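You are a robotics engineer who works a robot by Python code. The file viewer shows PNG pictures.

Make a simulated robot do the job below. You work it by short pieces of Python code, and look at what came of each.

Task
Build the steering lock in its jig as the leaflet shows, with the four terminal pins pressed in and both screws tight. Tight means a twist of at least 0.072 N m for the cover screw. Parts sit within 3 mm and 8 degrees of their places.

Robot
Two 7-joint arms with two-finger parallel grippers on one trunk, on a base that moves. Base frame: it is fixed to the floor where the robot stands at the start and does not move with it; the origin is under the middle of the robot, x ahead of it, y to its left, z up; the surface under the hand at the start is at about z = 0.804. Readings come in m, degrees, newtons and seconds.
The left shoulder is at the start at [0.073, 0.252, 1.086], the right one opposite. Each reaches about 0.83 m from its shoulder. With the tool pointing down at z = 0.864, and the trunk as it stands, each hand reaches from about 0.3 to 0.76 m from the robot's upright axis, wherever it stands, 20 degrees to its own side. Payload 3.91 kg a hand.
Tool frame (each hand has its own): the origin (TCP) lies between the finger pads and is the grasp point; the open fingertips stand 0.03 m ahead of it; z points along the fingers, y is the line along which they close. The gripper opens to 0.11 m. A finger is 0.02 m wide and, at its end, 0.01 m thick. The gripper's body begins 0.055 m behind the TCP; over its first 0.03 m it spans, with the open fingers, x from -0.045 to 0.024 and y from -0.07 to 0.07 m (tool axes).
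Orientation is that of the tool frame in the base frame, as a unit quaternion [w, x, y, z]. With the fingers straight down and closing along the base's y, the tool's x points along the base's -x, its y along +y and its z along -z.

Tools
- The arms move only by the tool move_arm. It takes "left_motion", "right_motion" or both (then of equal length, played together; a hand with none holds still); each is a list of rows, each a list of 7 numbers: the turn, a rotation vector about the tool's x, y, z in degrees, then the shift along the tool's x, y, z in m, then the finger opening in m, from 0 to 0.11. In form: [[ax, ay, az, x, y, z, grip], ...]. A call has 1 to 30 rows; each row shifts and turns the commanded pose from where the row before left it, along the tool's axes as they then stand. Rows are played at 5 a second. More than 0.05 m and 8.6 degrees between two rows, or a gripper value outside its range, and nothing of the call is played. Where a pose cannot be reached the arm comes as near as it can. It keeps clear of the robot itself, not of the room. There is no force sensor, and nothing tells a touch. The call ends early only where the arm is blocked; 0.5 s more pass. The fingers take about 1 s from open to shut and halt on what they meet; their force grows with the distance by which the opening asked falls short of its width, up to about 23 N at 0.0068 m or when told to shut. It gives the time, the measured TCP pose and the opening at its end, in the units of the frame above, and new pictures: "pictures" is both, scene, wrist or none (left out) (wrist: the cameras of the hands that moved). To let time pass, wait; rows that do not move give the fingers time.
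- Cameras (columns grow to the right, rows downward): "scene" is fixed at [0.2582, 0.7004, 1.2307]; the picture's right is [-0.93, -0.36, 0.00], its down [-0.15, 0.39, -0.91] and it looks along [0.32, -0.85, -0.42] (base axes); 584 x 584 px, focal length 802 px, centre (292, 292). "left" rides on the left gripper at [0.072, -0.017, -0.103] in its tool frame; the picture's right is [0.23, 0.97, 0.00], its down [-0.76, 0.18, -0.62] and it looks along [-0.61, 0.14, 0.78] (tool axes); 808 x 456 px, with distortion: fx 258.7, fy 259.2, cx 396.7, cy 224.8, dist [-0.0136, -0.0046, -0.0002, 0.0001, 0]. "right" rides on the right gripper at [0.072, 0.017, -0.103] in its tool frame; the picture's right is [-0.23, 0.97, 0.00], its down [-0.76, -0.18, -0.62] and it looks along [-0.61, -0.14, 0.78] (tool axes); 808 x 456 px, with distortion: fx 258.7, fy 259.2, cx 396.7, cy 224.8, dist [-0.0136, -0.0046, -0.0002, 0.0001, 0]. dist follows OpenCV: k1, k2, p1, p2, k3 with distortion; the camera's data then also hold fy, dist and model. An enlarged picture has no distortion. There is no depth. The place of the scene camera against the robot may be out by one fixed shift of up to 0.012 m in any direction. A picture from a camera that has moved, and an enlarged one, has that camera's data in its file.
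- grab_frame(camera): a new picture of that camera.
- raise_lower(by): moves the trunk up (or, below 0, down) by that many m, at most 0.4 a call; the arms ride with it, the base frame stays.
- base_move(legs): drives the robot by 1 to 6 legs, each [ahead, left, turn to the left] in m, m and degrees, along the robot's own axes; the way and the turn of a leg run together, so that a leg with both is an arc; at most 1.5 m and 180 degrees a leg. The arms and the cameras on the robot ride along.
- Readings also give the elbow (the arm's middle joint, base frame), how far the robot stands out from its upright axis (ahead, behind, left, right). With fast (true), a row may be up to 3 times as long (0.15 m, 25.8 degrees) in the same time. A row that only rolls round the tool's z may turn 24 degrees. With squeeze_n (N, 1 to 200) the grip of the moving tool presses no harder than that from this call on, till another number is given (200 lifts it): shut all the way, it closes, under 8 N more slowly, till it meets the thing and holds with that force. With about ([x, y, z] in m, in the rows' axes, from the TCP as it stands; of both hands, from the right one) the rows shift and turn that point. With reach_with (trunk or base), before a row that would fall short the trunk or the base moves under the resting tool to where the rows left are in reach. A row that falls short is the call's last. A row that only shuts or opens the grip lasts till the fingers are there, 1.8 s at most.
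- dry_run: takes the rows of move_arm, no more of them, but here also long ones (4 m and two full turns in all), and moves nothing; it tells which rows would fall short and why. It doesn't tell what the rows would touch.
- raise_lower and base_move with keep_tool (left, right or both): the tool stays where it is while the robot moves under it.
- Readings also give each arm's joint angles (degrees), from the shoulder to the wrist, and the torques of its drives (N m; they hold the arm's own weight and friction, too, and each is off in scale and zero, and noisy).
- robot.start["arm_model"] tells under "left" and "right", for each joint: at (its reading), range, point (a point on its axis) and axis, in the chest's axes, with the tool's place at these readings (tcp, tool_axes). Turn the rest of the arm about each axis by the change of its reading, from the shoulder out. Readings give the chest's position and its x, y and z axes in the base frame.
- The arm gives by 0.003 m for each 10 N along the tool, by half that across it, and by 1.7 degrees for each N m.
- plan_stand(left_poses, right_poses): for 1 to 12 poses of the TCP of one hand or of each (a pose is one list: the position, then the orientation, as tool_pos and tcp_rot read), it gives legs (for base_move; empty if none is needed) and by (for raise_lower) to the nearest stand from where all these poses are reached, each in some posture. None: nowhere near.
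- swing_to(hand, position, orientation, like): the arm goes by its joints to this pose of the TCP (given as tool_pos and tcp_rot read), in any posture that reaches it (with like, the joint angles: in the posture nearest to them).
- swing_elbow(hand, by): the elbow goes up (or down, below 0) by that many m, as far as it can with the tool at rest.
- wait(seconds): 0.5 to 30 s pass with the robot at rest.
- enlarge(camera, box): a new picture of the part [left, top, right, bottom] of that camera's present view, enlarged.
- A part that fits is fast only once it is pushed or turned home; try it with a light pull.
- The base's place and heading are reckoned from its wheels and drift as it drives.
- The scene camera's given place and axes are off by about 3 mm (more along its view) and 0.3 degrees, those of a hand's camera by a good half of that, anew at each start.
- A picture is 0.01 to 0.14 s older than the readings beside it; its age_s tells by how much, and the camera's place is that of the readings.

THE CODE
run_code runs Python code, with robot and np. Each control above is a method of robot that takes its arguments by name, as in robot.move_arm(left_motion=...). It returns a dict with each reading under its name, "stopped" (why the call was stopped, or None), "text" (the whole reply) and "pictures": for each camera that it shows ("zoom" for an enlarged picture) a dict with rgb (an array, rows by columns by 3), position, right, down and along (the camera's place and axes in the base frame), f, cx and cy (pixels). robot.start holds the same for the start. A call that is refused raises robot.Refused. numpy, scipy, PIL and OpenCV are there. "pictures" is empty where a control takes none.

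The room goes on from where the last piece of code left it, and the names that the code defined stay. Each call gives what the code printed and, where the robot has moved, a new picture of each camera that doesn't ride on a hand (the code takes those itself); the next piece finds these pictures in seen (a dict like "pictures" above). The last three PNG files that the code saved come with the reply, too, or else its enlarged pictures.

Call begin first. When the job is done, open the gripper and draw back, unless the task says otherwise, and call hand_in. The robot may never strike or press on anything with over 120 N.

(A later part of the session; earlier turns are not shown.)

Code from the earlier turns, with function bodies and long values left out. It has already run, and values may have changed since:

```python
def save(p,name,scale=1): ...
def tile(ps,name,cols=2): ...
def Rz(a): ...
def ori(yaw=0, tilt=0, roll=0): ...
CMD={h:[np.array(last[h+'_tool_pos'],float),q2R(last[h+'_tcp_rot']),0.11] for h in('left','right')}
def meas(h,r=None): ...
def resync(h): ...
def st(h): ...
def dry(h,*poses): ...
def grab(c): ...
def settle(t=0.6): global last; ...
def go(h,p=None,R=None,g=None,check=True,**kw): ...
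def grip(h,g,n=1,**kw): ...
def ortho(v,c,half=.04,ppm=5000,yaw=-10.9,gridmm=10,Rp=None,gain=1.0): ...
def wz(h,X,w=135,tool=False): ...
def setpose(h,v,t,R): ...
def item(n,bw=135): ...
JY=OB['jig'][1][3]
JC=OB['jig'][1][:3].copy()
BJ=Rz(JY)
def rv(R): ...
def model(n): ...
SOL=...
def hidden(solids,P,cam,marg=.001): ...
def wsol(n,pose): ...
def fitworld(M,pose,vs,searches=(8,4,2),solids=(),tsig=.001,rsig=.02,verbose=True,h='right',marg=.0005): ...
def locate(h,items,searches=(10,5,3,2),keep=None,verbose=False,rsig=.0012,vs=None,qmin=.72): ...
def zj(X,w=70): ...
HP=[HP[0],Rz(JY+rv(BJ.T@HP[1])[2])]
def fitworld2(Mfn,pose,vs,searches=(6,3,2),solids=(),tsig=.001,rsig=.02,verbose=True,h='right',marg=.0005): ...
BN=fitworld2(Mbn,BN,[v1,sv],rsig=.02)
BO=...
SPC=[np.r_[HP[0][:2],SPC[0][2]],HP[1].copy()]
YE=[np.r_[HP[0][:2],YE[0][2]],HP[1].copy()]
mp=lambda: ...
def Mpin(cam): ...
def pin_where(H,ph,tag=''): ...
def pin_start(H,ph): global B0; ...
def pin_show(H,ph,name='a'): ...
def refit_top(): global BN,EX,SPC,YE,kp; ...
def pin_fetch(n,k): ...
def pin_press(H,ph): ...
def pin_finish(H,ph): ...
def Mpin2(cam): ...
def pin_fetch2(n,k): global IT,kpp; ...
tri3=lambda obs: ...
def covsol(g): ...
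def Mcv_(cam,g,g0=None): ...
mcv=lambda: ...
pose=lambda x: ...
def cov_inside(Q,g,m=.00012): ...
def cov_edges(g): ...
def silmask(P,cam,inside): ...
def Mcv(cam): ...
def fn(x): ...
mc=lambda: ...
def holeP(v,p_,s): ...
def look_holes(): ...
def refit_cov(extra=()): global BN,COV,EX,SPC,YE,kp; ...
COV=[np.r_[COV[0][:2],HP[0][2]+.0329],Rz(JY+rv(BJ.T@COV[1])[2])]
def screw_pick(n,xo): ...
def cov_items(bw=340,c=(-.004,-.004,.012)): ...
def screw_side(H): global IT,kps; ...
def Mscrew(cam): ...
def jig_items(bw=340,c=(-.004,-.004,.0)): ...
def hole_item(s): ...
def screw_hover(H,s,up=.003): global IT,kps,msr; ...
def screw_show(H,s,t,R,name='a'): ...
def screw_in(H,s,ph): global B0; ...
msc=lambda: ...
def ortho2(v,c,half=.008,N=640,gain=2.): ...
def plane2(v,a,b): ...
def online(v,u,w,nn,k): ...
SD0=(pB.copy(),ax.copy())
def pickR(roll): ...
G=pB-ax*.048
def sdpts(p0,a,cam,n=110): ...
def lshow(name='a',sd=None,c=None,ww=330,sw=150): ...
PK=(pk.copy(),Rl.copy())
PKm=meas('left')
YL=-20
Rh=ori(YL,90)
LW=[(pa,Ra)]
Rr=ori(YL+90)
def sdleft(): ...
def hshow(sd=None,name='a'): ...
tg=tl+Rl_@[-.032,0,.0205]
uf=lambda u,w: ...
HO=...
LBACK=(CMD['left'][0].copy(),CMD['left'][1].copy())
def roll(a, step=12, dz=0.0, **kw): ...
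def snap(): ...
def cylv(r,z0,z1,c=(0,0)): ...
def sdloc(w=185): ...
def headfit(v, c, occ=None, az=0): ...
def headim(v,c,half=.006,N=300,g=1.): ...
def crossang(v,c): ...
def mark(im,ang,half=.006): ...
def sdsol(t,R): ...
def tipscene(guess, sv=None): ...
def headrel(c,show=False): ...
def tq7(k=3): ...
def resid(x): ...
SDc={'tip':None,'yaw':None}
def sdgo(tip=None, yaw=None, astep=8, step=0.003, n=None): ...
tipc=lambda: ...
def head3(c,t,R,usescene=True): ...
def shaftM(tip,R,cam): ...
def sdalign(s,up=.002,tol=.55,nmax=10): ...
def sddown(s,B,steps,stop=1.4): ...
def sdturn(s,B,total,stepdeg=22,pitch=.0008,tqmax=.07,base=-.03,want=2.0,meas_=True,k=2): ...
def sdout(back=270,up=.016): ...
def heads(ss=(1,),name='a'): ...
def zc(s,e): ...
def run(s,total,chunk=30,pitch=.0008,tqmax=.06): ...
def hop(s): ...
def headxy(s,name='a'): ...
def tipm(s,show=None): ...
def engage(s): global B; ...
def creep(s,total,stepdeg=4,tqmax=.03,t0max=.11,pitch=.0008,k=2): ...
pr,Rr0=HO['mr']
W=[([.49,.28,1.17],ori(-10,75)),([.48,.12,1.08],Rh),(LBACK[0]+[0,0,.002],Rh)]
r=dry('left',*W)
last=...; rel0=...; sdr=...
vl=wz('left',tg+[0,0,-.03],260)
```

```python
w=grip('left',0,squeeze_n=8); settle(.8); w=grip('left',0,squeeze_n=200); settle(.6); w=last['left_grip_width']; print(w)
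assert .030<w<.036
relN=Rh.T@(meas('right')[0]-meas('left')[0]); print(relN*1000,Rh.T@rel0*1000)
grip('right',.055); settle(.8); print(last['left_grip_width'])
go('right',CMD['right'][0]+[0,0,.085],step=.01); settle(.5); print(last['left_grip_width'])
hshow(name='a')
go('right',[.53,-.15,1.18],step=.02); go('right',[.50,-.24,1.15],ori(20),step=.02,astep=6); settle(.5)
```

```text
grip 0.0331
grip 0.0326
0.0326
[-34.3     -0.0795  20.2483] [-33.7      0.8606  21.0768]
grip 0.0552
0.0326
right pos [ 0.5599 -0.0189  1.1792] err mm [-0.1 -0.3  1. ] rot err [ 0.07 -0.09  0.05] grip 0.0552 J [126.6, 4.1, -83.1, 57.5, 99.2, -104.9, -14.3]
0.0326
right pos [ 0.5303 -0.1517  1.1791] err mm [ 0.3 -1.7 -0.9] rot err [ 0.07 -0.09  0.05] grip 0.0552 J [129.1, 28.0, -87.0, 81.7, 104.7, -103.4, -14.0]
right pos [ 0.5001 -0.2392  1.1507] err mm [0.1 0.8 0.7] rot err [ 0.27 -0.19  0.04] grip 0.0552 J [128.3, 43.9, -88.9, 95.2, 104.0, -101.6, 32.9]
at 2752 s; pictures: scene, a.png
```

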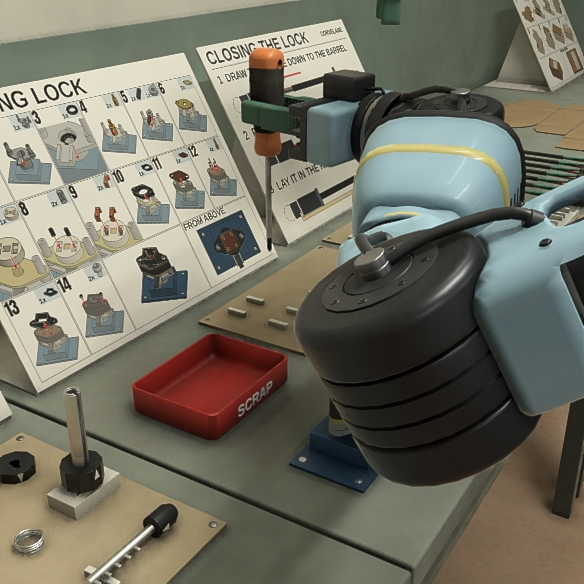

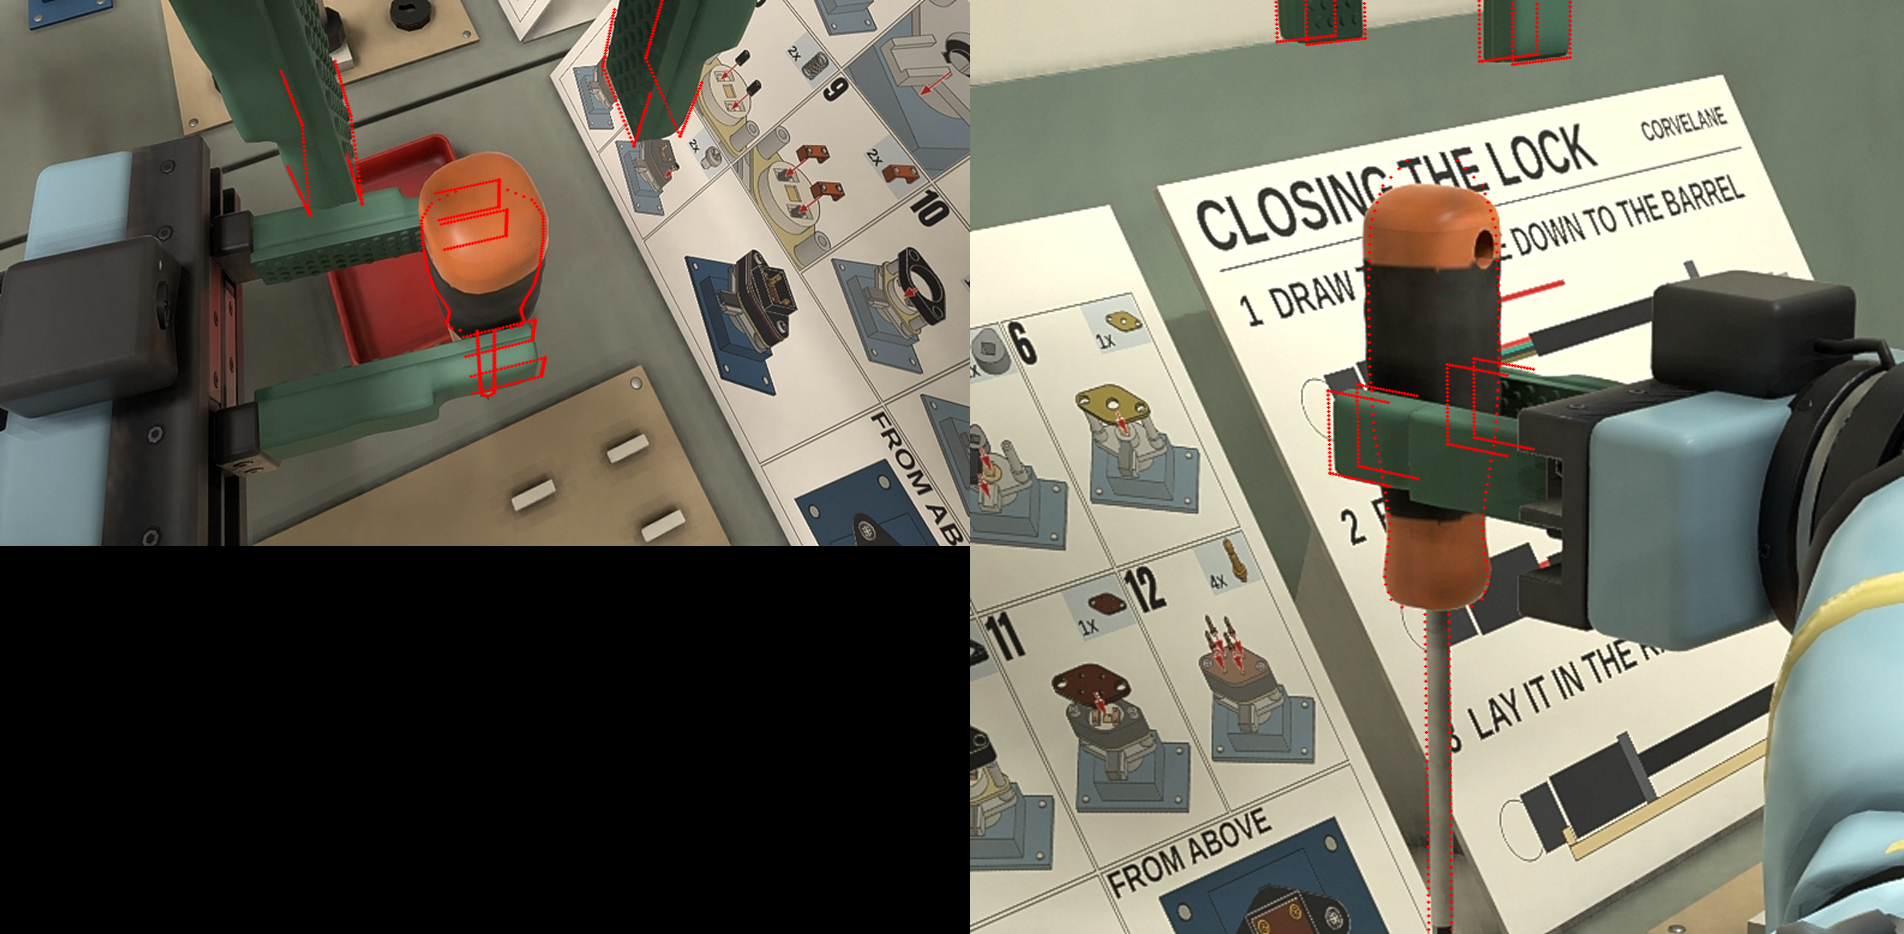

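```python
last=robot.swing_elbow(hand='left',by=.13); print(last['stopped'],last['left_elbow']); settle(.5); resync('left')
W=LW[::-1][1:]
r=dry('left',*W); assert 'every row' in r['text']
for pp,RR in W:
    go('left',pp,RR,step=.012,astep=3.5); print(last['left_elbow']); assert last['left_grip_width']>.031 and last['left_elbow'][2]>1.05
last=robot.raise_lower(by=-.08); print(last['stopped'],last['chest position']); settle(.6)
resync('left'); resync('right'); print(CMD['left'][0],CMD['right'][0])
pm,Rm=PKm
go('left',pm+[-.01,0,.10],PK[1],step=.015); go('left',pm+[0,0,.03],step=.01); settle(.6); st('left')
wv,sv=lshow('a',sd=(SD0[0]+[0,0,.03],SD0[1]))
```

```text
None [0.3701, 0.3408, 1.1674]
8 every row is in reach
left pos [0.5623 0.0468 1.0667] err mm [-0.9 -0.1 -0.6] rot err [-0.03 -0.28  0.01] grip 0.0326 J [107.1, 24.3, -98.8, 115.5, 9.6, -86.6, 113.2]
[0.359, 0.3616, 1.168]
left pos [0.5813 0.097  1.0741] err mm [ 0.3 -0.8  0.7] rot err [-0.07 -0.05 -0.25] grip 0.0326 J [106.8, 25.8, -85.0, 107.6, 35.7, -93.7, 116.1]
[0.3582, 0.3691, 1.1721]
left pos [0.594  0.1364 1.0777] err mm [-0.8 -0.8 -0.4] rot err [ 0.04 -0.23  0.06] grip 0.0326 J [106.1, 24.6, -74.3, 91.9, 56.7, -101.1, 119.5]
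[0.3609, 0.3649, 1.1729]
left pos [0.6029 0.1586 1.0808] err mm [ 0.6 -0.1  0.1] rot err [ 0.07 -0.09  0.07] grip 0.0326 J [109.1, 21.4, -72.7, 70.3, 77.5, -105.2, 125.1]
[0.3673, 0.3438, 1.1933]
None [0.0536, 0.0003, 1.1127]
[0.6017 0.1588 1.0016] [ 0.5012 -0.2404  1.07  ]
left pos [0.6673 0.1243 0.9343] err mm [ 0.9  1.1 -1.1] rot err [-0.26 -0.09 -0.03] grip 0.0326 J [113.6, 10.3, -72.3, 52.0, 70.1, -98.4, 117.6]
left pos [0.6776 0.1242 0.8644] err mm [ 1.2  1.  -1. ] rot err [-0.24  0.07  0.14] grip 0.0326 J [108.7, 8.0, -74.8, 45.5, 68.1, -90.9, 114.5]
left pos [0.6774 0.124  0.8645] err mm [ 1.   0.8 -0.9] rot err [-0.24  0.08  0.06] grip 0.0326 J [108.6, 8.0, -74.8, 45.6, 68.1, -90.9, 114.5]
at 2770 s; pictures: scene, a.png
```

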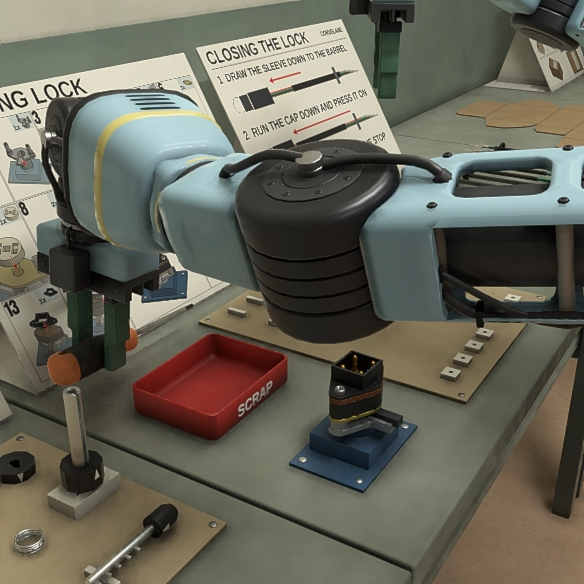

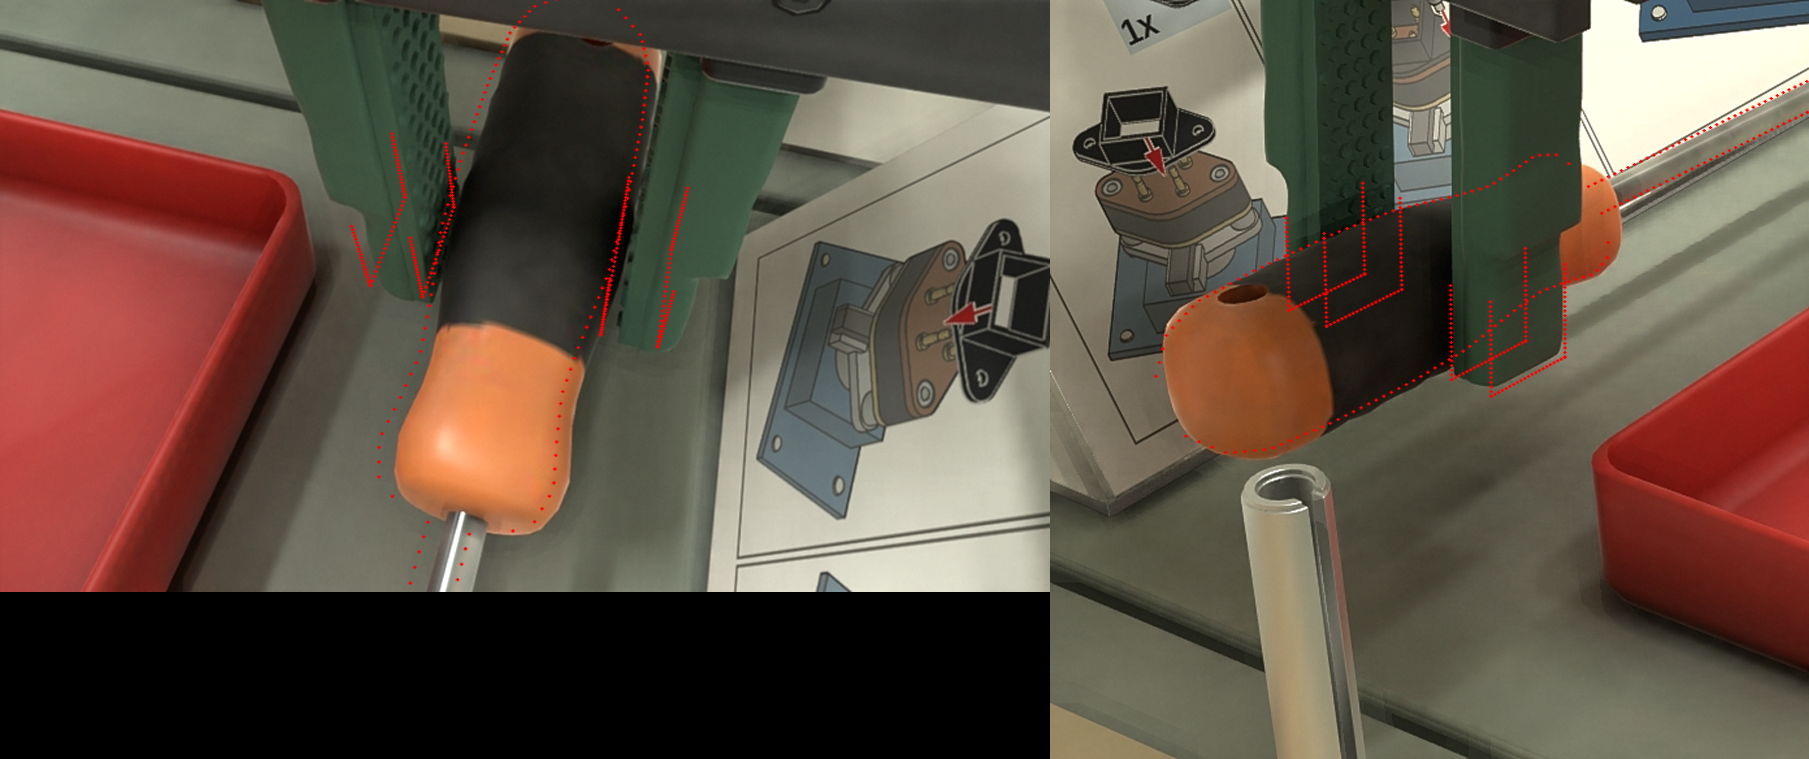

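```python
print(last['left_elbow'])
go('left',pm+[-.0007,-.0005,.008],step=.006); settle(.5)
d=meas('left')[0][2]-pm[2]; go('left',CMD['left'][0]+[0,0,-d+.0003],step=.002); settle(.6); st('left'); print(meas('left')[0]-pm,last['left_elbow'],last['left_joint torques'])
wv,sv=lshow('a')
if meas('left')[0][2]-pm[2]>.0012: go('left',CMD['left'][0]+[0,0,-(meas('left')[0][2]-pm[2])]); settle(.5)
grip('left',.036); settle(.8); grip('left',.043); settle(1.)
wv,sv=lshow('b')
go('left',CMD['left'][0]-PK[1][:,2]*.05,step=.008); settle(1.)
wv,sv=lshow('c',c=G)
```

```text
[0.3961, 0.2721, 1.0524]
left pos [0.6774 0.1225 0.8419] err mm [ 1.7 -0.2 -1.5] rot err [-0.24  0.07  0.14] grip 0.0326 J [106.7, 7.3, -75.0, 44.2, 67.0, -88.8, 114.2]
left pos [0.677  0.1215 0.8364] err mm [ 1.3 -1.2 -0.8] rot err [-0.24  0.08  0.06] grip 0.0325 J [106.2, 7.1, -75.0, 43.8, 66.7, -88.3, 114.0]
left pos [0.6771 0.1215 0.8365] err mm [ 1.4 -1.2 -0.7] rot err [-0.24  0.08  0.06] grip 0.0325 J [106.2, 7.1, -75.0, 43.8, 66.7, -88.3, 114.0]
[ 0.0007 -0.0017  0.0011] [0.3969, 0.2631, 1.0366] [20.76, -0.69, 7.63, 3.43, -0.01, -0.13, -0.09]
grip 0.0357
grip 0.0425
left pos [0.6733 0.1189 0.8871] err mm [ 0.8 -0.8  0.1] rot err [-0.24  0.08  0.06] grip 0.0425 J [109.7, 8.3, -72.8, 47.7, 67.5, -93.9, 115.7]
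at 2779 s; pictures: scene, a.png, b.png, c.png
```

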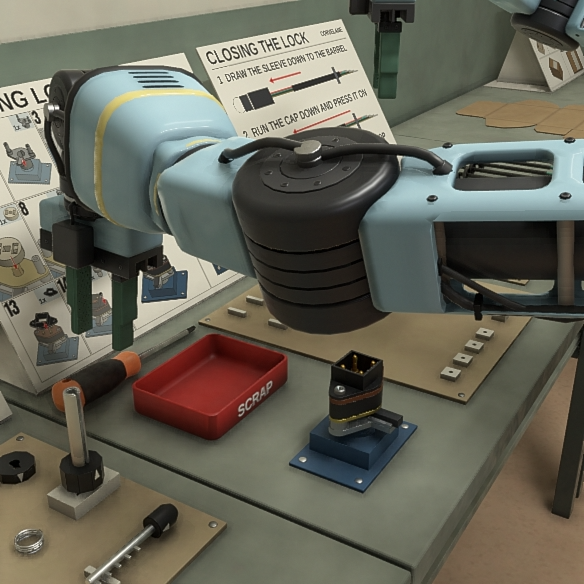

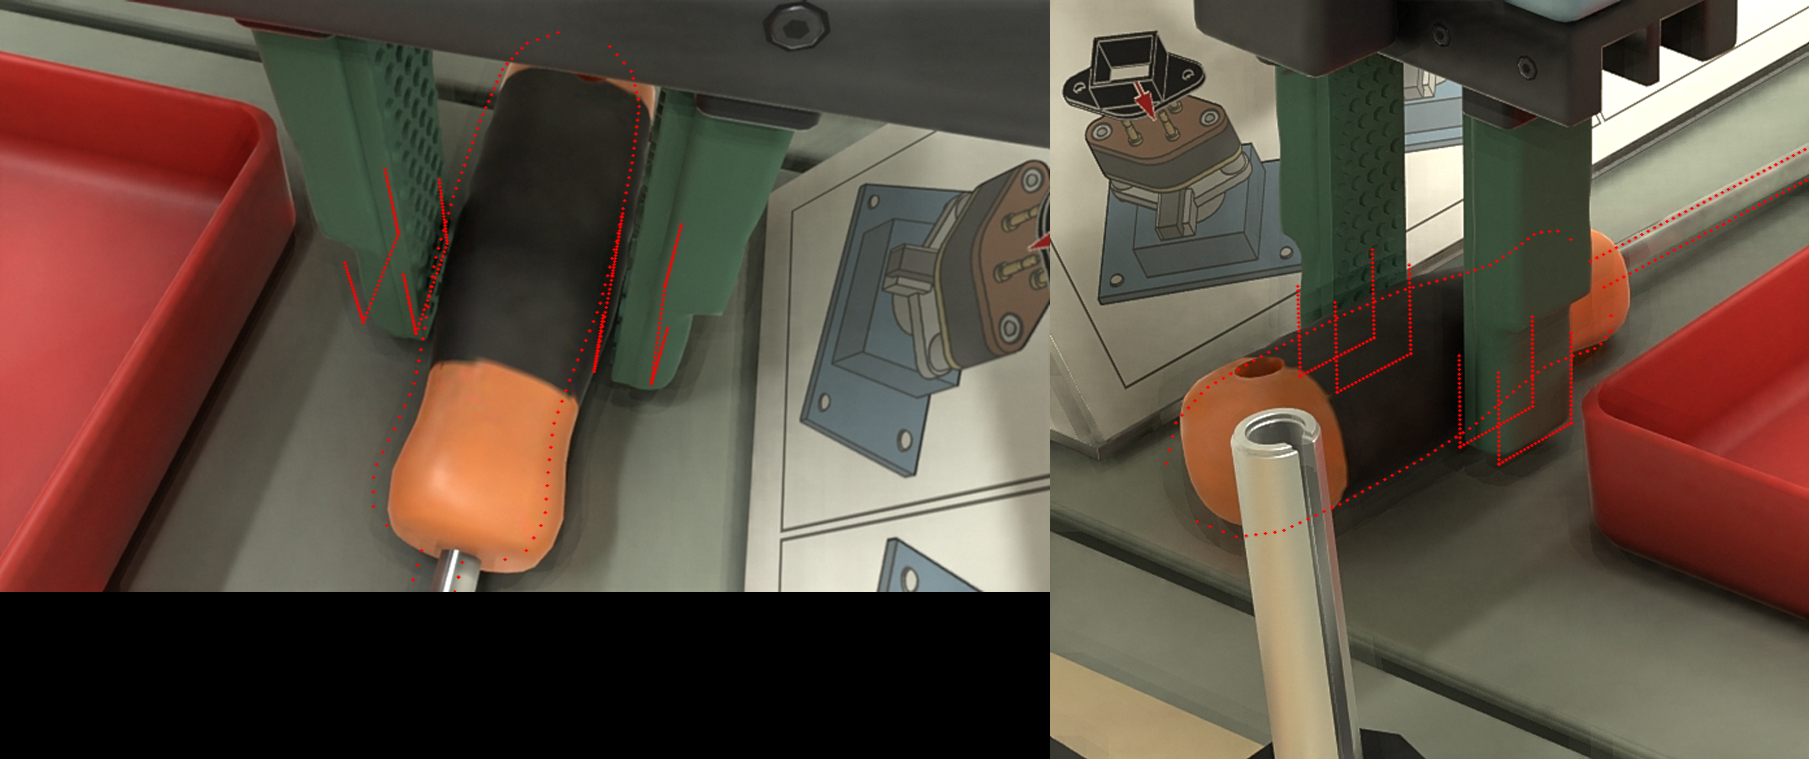

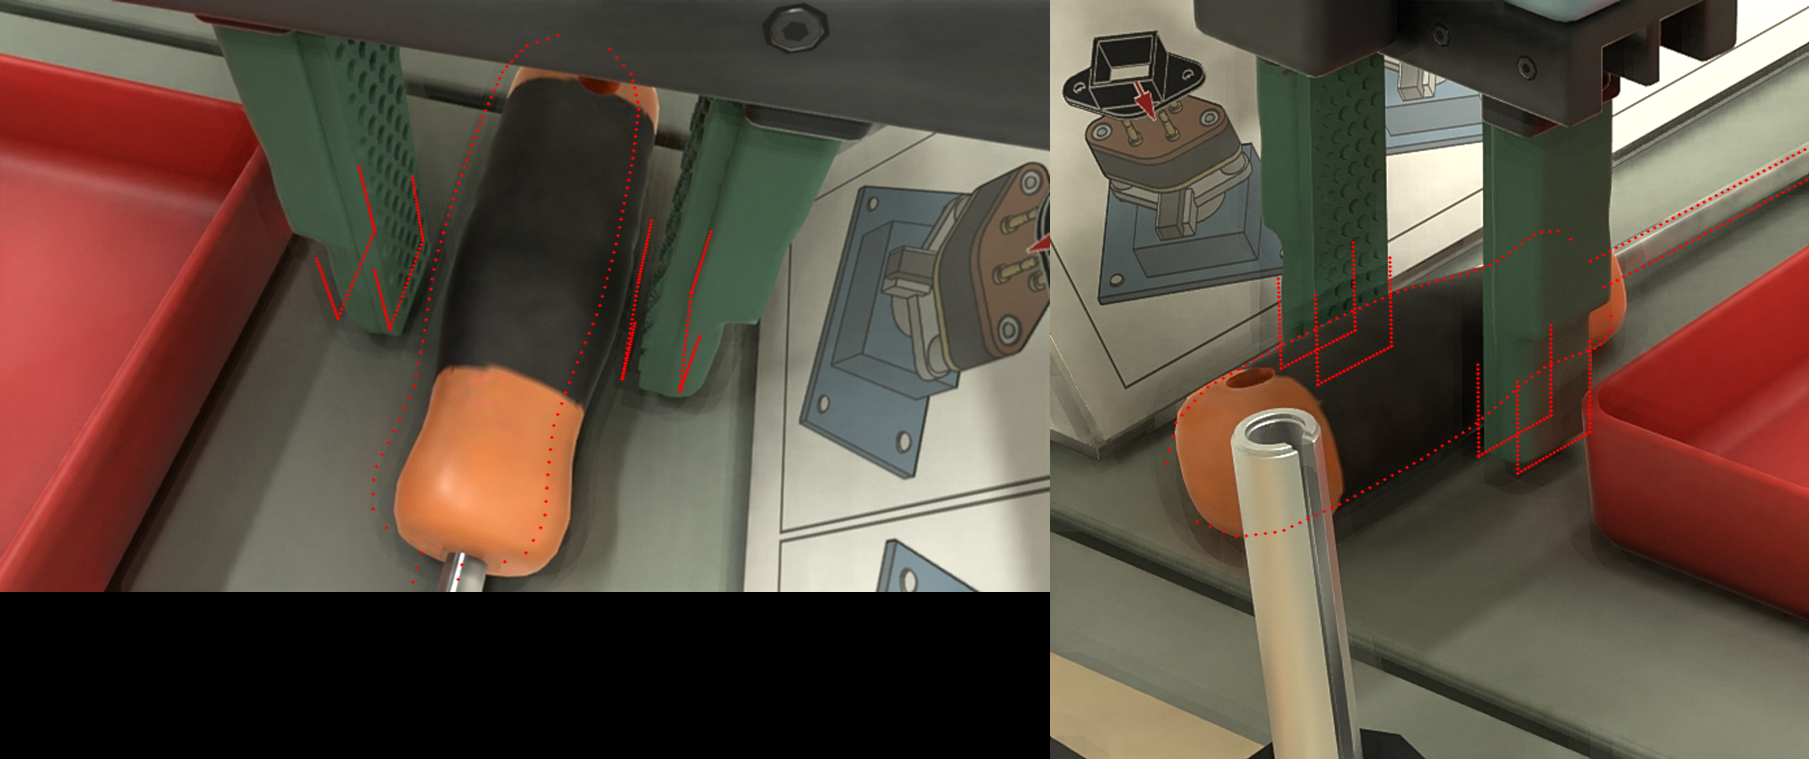

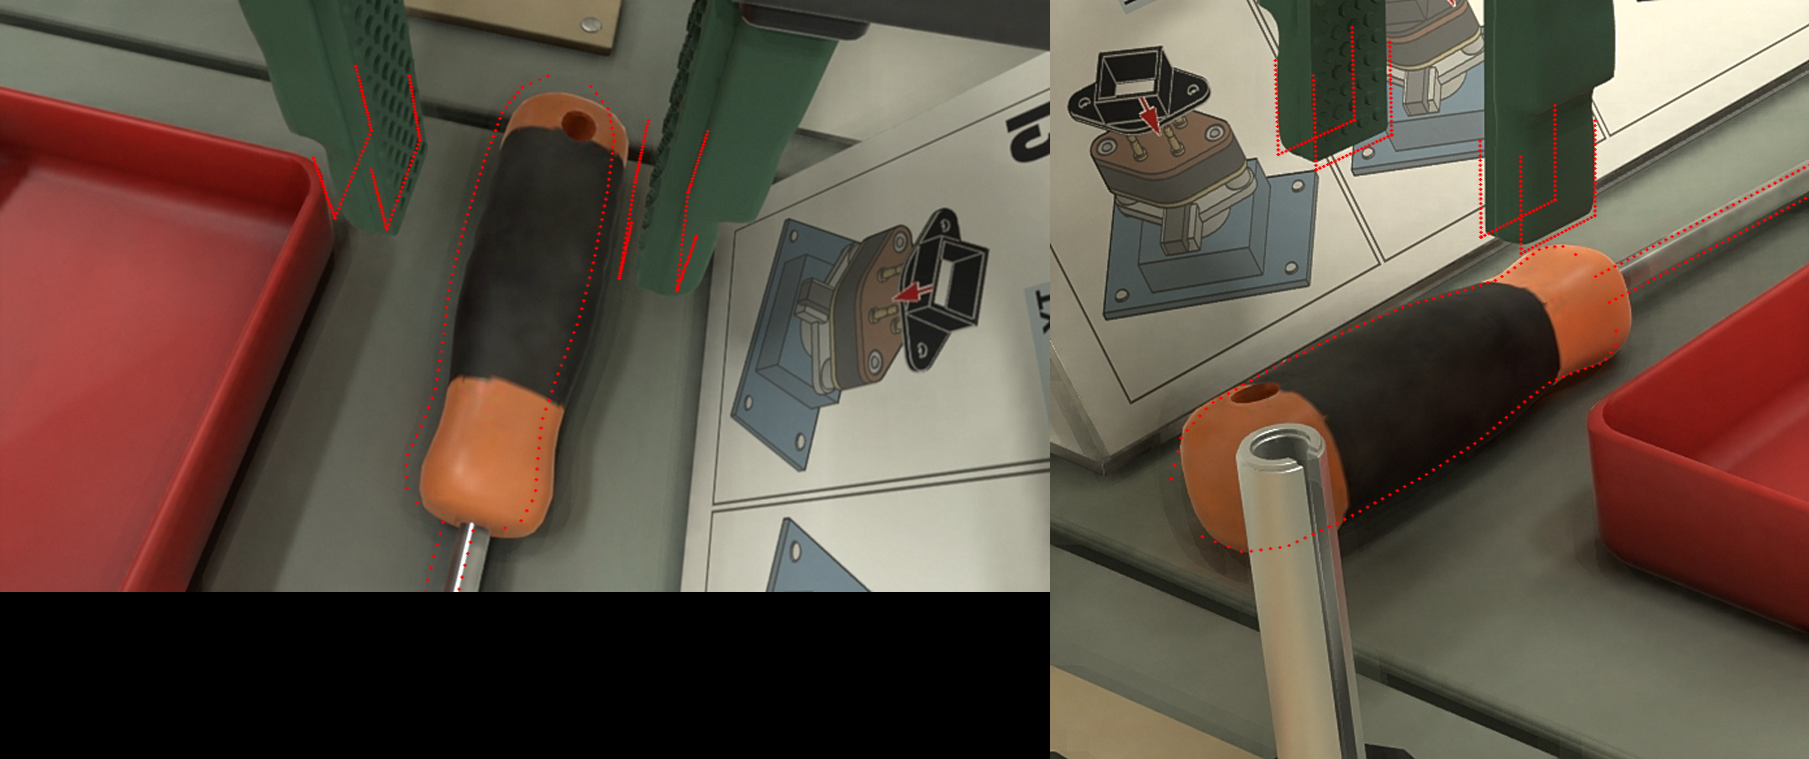

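```python
go('left',[.655,.125,.96],step=.015,v=False); go('left',[.58,.20,1.02],step=.02)
last=robot.raise_lower(by=.08); print(last['stopped'],last['chest position']); settle(.6); resync('left'); resync('right')
W=[([.55,.27,1.18],ori(40,20)),([.496,.33,1.35],ori(0,50))]
r=dry('left',*W); assert 'every row' in r['text']
for pp,RR in W: go('left',pp,RR,g=.11,step=.025,astep=6); print(last['left_elbow'])
print(BO, HP, [k for k in SOL])
```

```text
left pos [0.5802 0.1985 1.0199] err mm [ 0.2 -1.5 -0.1] rot err [-0.26 -0.09  0.13] grip 0.0425 J [123.0, 32.5, -78.4, 84.6, 86.9, -104.1, 130.2]
None [0.0304, 0.0004, 1.1989]
6 every row is in reach
left pos [0.5506 0.2707 1.1809] err mm [0.6 0.7 0.9] rot err [0.23 0.1  0.3 ] grip 0.1101 J [128.0, 41.4, -85.9, 93.0, 83.3, -105.3, 88.6]
[0.3058, 0.4528, 1.2754]
left pos [0.4942 0.3267 1.351 ] err mm [-1.8 -3.3  1. ] rot err [ 0.16 -0.16  0.2 ] grip 0.1101 J [139.9, 61.6, -74.0, 109.9, 80.1, -91.4, 46.7]
[0.202, 0.532, 1.293]
[array([0.3924, 0.1291, 0.8461]), array([[ 0.9802,  0.1979,  0.0008],
       [-0.1979,  0.9802,  0.0034],
       [-0.0001, -0.0035,  1.    ]])] [array([0.4178, 0.1242, 0.8386]), array([[ 0.9846,  0.1749,  0.    ],
       [-0.1749,  0.9846, -0.    ],
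       [-0.    ,  0.    ,  1.    ]])] ['housing', 'ring', 'cyl', 'bolt', 'cam', 'yel', 'rotor', 'br', 'spacer', 'brown', 'pin', 'cover', 'screw']
at 2790 s; pictures: scene
```

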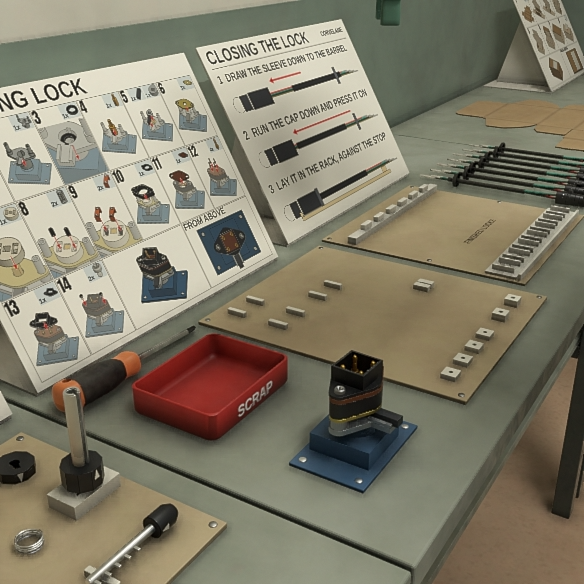

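```python
HPold=[HP[0].copy(),HP[1].copy()]
HPn=[JC+BJ@[.0003,.0006,.01693],Rz(JY-2.9)]
def moved(P): return [HPn[0]+HPn[1]@HPold[1].T@(P[0]-HPold[0]),HPn[1]@HPold[1].T@P[1]]
BO,YE,SPC,BN,COV=[moved(P) for P in(BO,YE,SPC,BN,COV)]; HP=HPn
S1=[HP[0]+HP[1]@[0,-.029,.0329],Rz(JY)]; S2=[HP[0]+HP[1]@[0,.029,.0329],Rz(JY)]
go('right',[.45,-.05,1.05],ori(JY),g=.08,step=.025,astep=6,v=False); go('right',HP[0]+[0,0,.16],v=False); go('right',HP[0]+[0,0,.10],step=.015); settle(.6)
occ=wsol('housing',HP)+wsol('bolt',BO)+wsol('spacer',SPC)+wsol('cover',COV)
t,R=locate('right',[item('jig',300)],keep=lambda P,cam:~hidden(occ,P,cam,.0015)); print(locate.q)
v1=setpose('right',wz('right',HP[0]+[0,0,.01],260),t,R); sv=zj(HP[0]+[0,0,.012],98)
hp_=fitworld(model('housing'),HP,[v1,sv],solids=wsol('bolt',BO)+wsol('yel',YE)+wsol('spacer',SPC)+wsol('brown',BN)+wsol('cover',COV))
print('housing rel jig',BJ.T@(hp_[0]-JC)*1000,rv(BJ.T@hp_[1]))
COVn=fitworld2(Mcv,COV,[v1,sv],rsig=[.004,.004,.02],solids=wsol('screw',S1)+wsol('screw',S2))
a=np.clip(255*(v1['rgb']/255.)**.7,0,255).astype('u1')[::-1,::-1]; b=np.clip(255*(sv['rgb']/255.)**.7,0,255).astype('u1')
save(a,'a',2); save(b,'b',1.6)
save(ortho(v1,HP[0]+HP[1]@[-.025,0,.006],.03,15000,JY-2.9,5,gain=1.6),'c')
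print(SOL['bolt'][0].min(0),SOL['bolt'][0].max(0),[ (s.min(0),s.max(0)) for s in SOL['bolt']], HP[1].T@(BO[0]-HP[0])*1000)
```

```text
right pos [0.4194 0.1241 0.9393] err mm [ 1.1 -1.   0.7] rot err [-0.02 -0.23  0.12] grip 0.0799 J [103.8, -7.4, -92.8, 79.2, 83.3, -86.9, 97.6]
0.9803921568627451
fit n 32 med 0.02 inl 1.0
pose rel jig [ 0.22  0.7  17.17] rot [ 0.15  0.03 -2.85] sd [0.04 0.05 0.25 0.46 0.45 0.1 ]
housing rel jig [ 0.2159  0.6963 17.1743] [ 0.1462  0.0319 -2.8467]
q 0.44 pose rel housing [-0.33  0.37 32.97] rot [ 0.16  0.11 -0.51] sd [0.02 0.05 0.03 0.06 0.09 0.08]
[-0.016 -0.005 -0.008] [0.016 0.005 0.   ] [(array([-0.016, -0.005, -0.008]), array([0.016, 0.005, 0.   ]))] [-25.9446   0.4174   7.5049]
at 2795 s; pictures: scene, a.png, b.png, c.png
```

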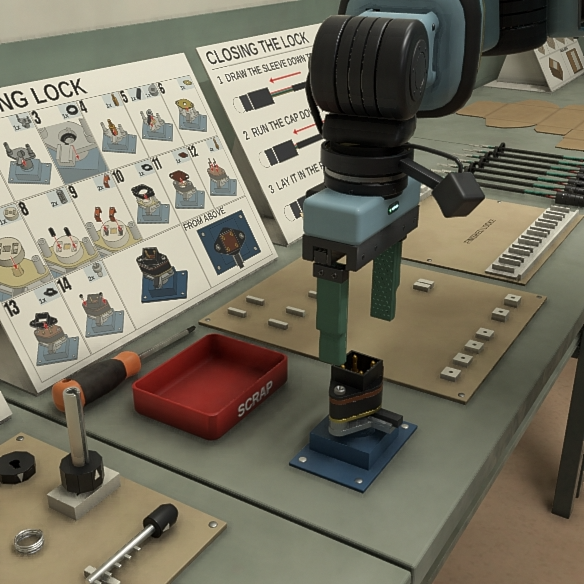

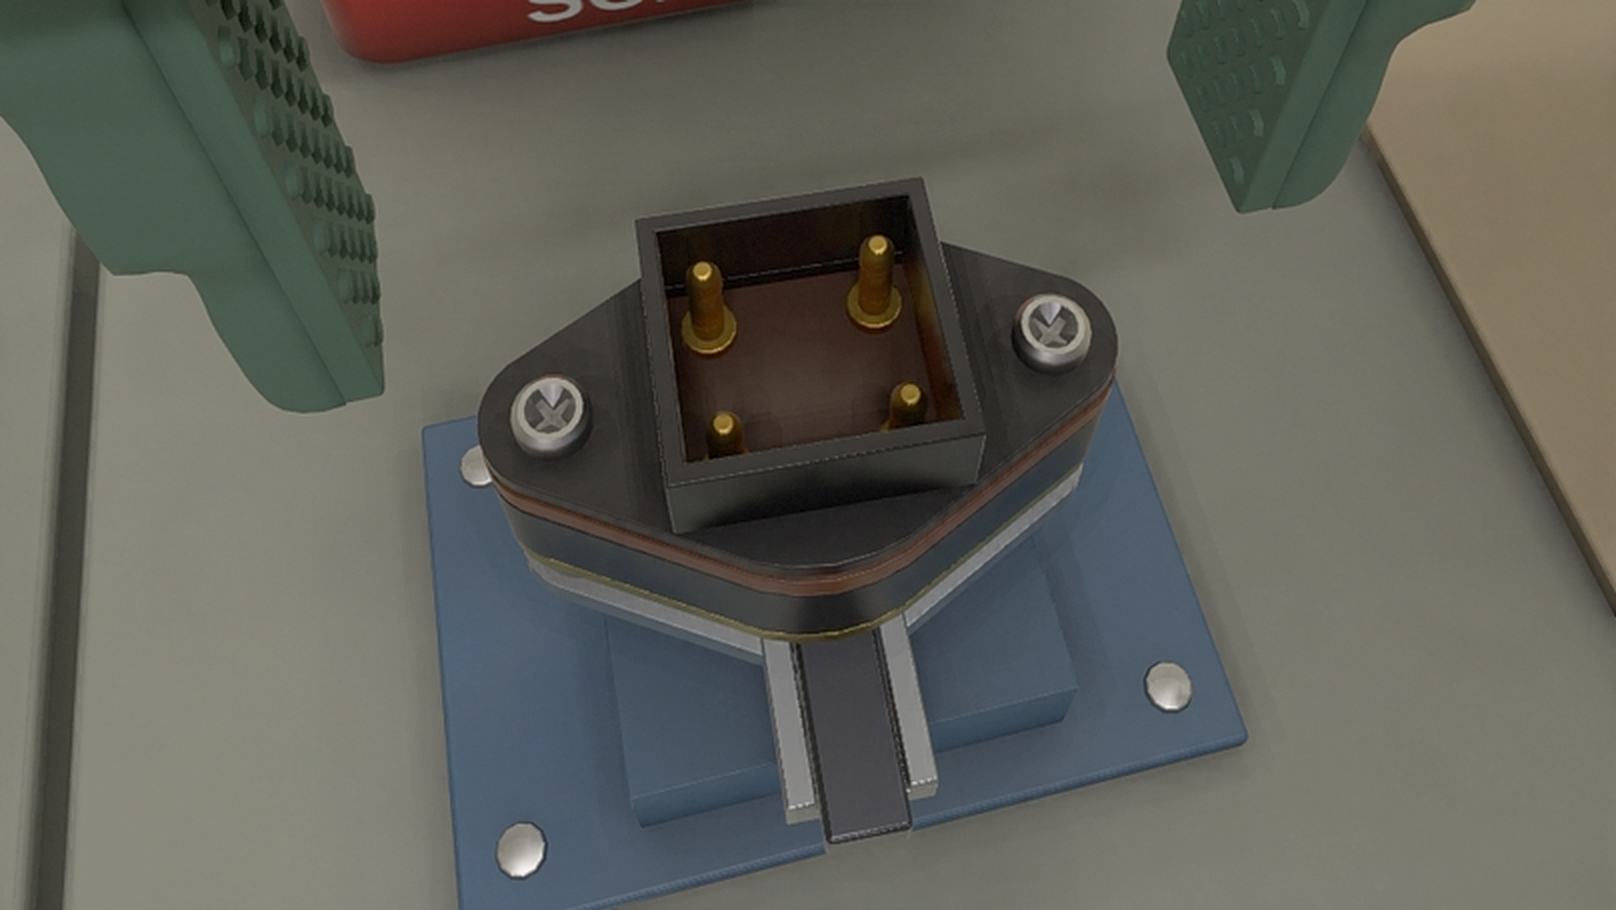

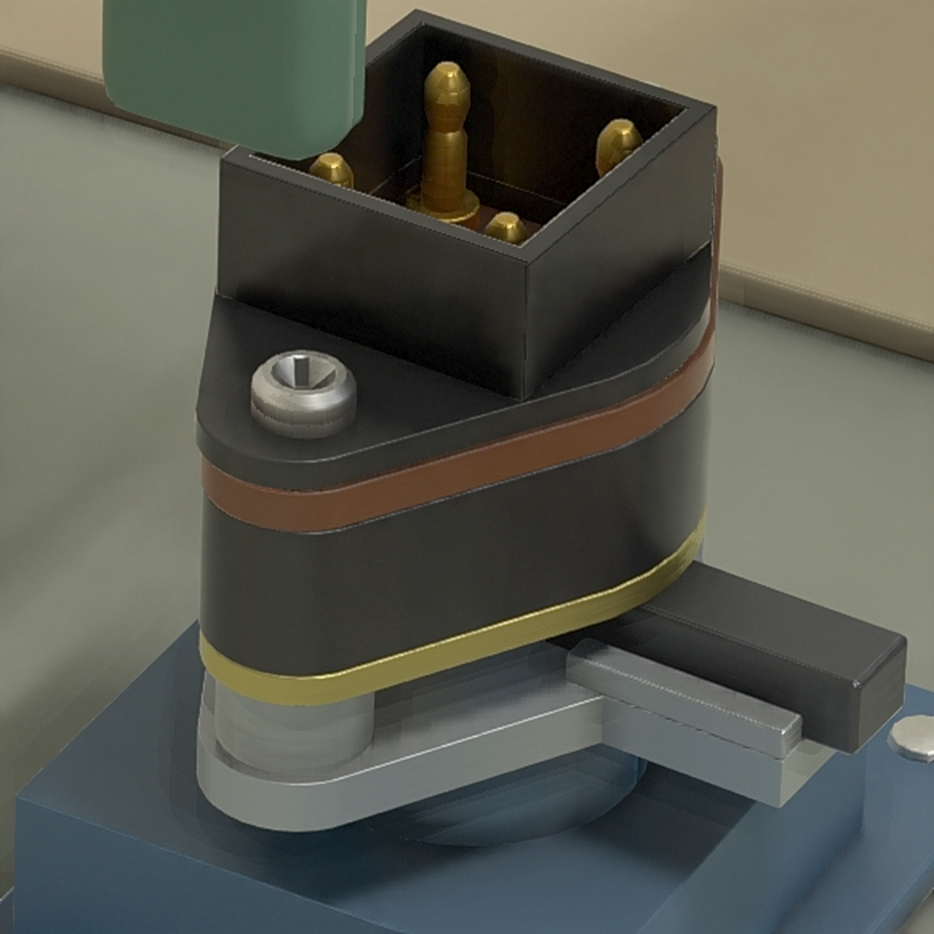

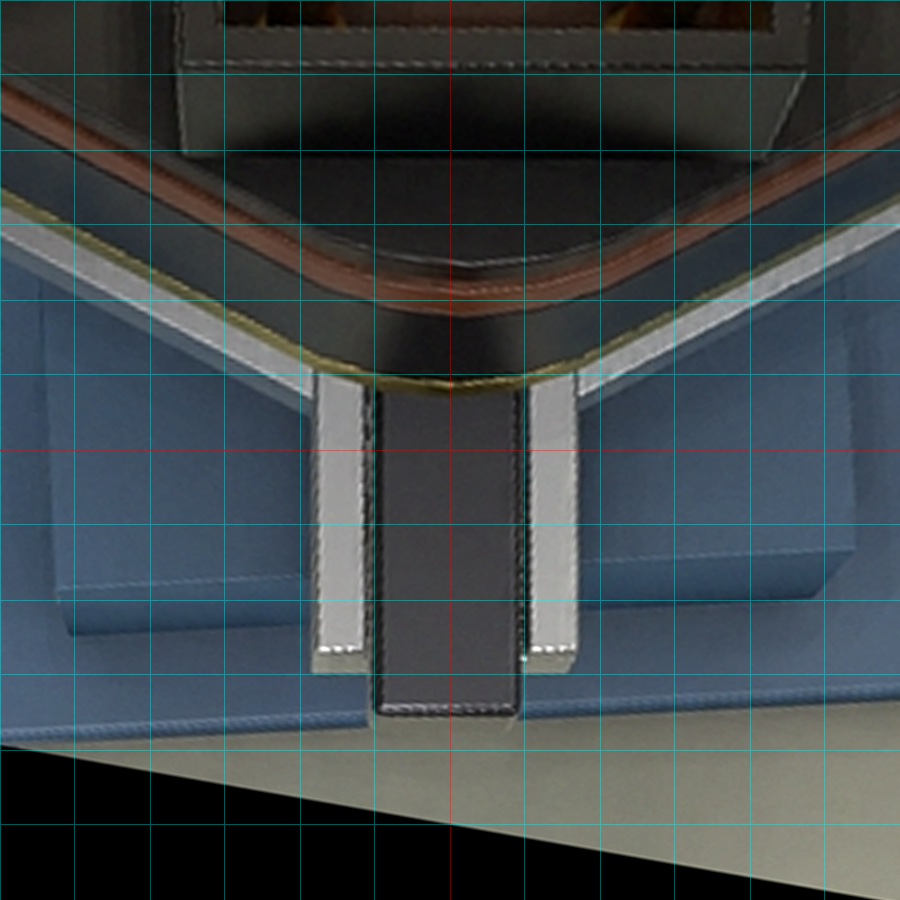

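```python
go('right',HP[0]+[0,0,.20],g=.11,step=.015,v=False); go('right',[.42,-.30,1.15],ori(0),step=.03); settle(2.)
now=grab('scene')['rgb']; st0=robot.start['pictures']['scene']['rgb']
d=np.abs(now.astype(int)-st0.astype(int)).max(-1); 
tile([st0,now,np.repeat(np.clip(d*3,0,255)[...,None],3,-1).astype('u1')],'a',cols=3)
r=robot.enlarge(camera='scene',box=[125,195,275,345]); a=r['pictures']['zoom']['rgb']
b=zj(HP[0]+[0,0,.005],150)['rgb']
tile([np.clip(a*1.3,0,255).astype('u1'),np.clip(b*1.5,0,255).astype('u1')],'b')
print(last['left_grip_width'], last['right_grip_width'], last['left_tool_pos'], last['right_tool_pos'])
```

```text
right pos [ 0.4179 -0.3013  1.1486] err mm [-2.1 -1.3 -1.4] rot err [ 0.46 -0.34  0.23] grip 0.1101 J [120.1, 60.2, -74.5, 113.9, 104.3, -108.9, 56.5]
0.1101 0.1101 [0.4949, 0.3282, 1.3501] [0.4178, -0.3008, 1.1489]
at 2803 s; pictures: scene, a.png, b.png
```

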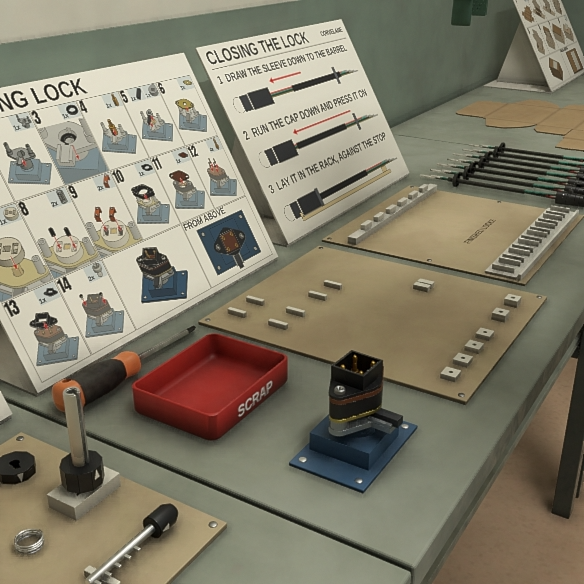

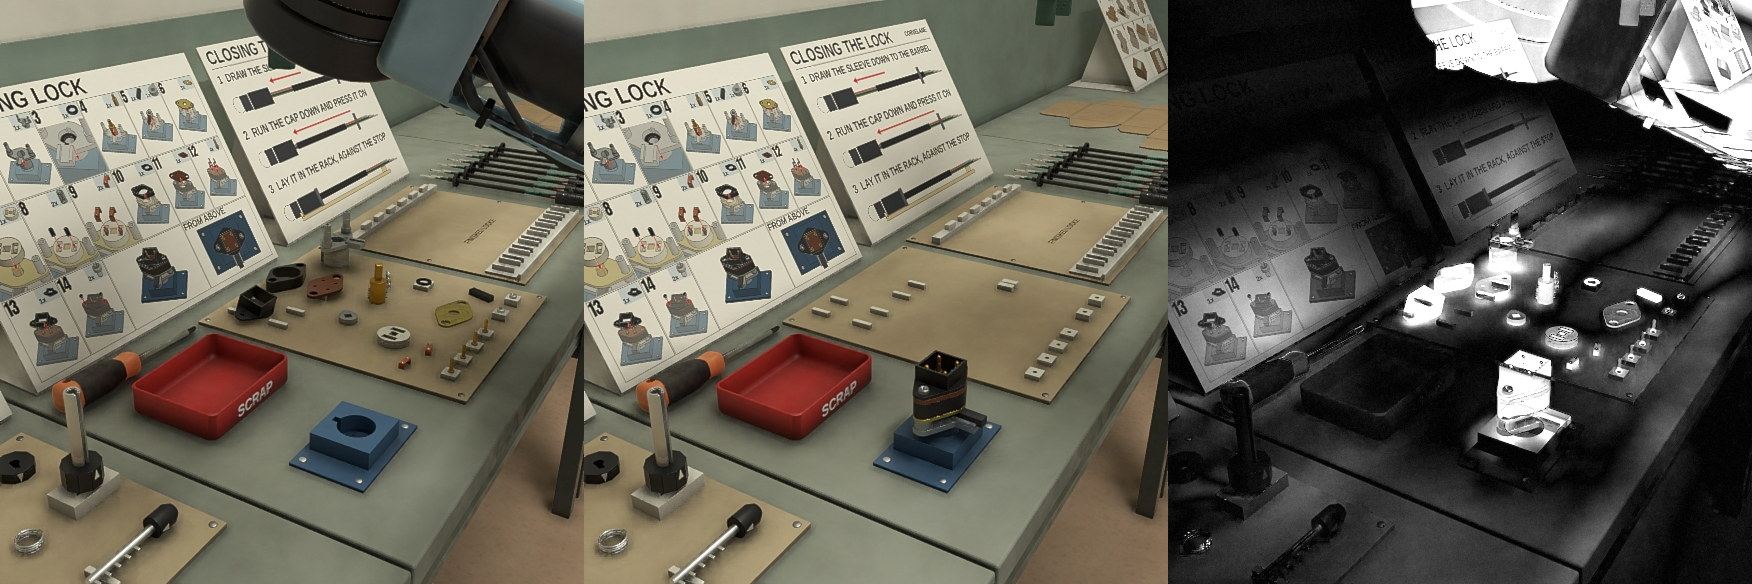

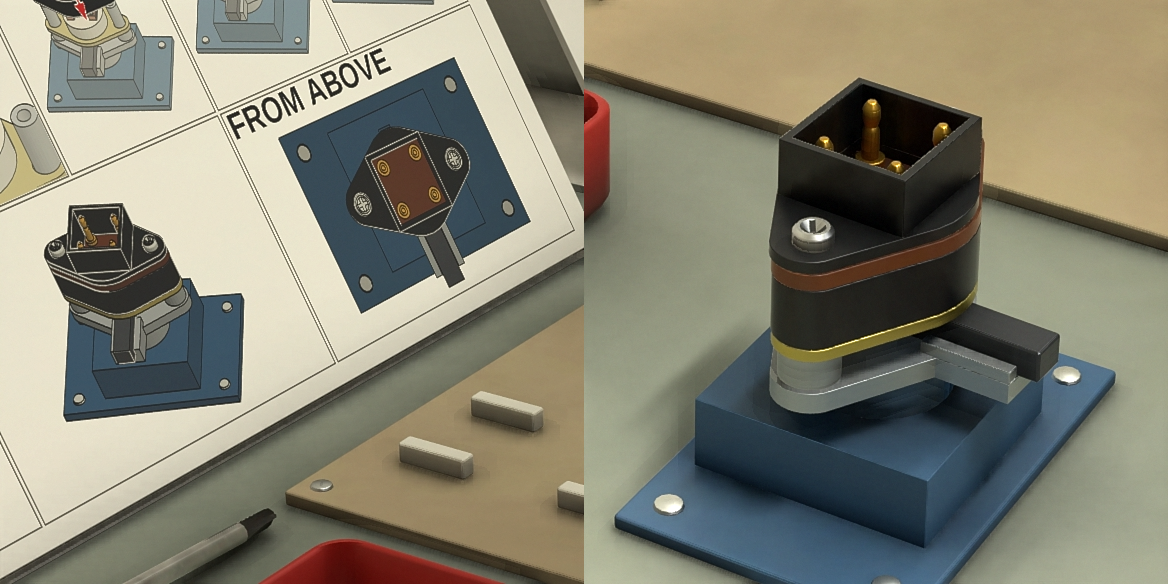

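Request:
hand_in()

```text
Handed in.
```

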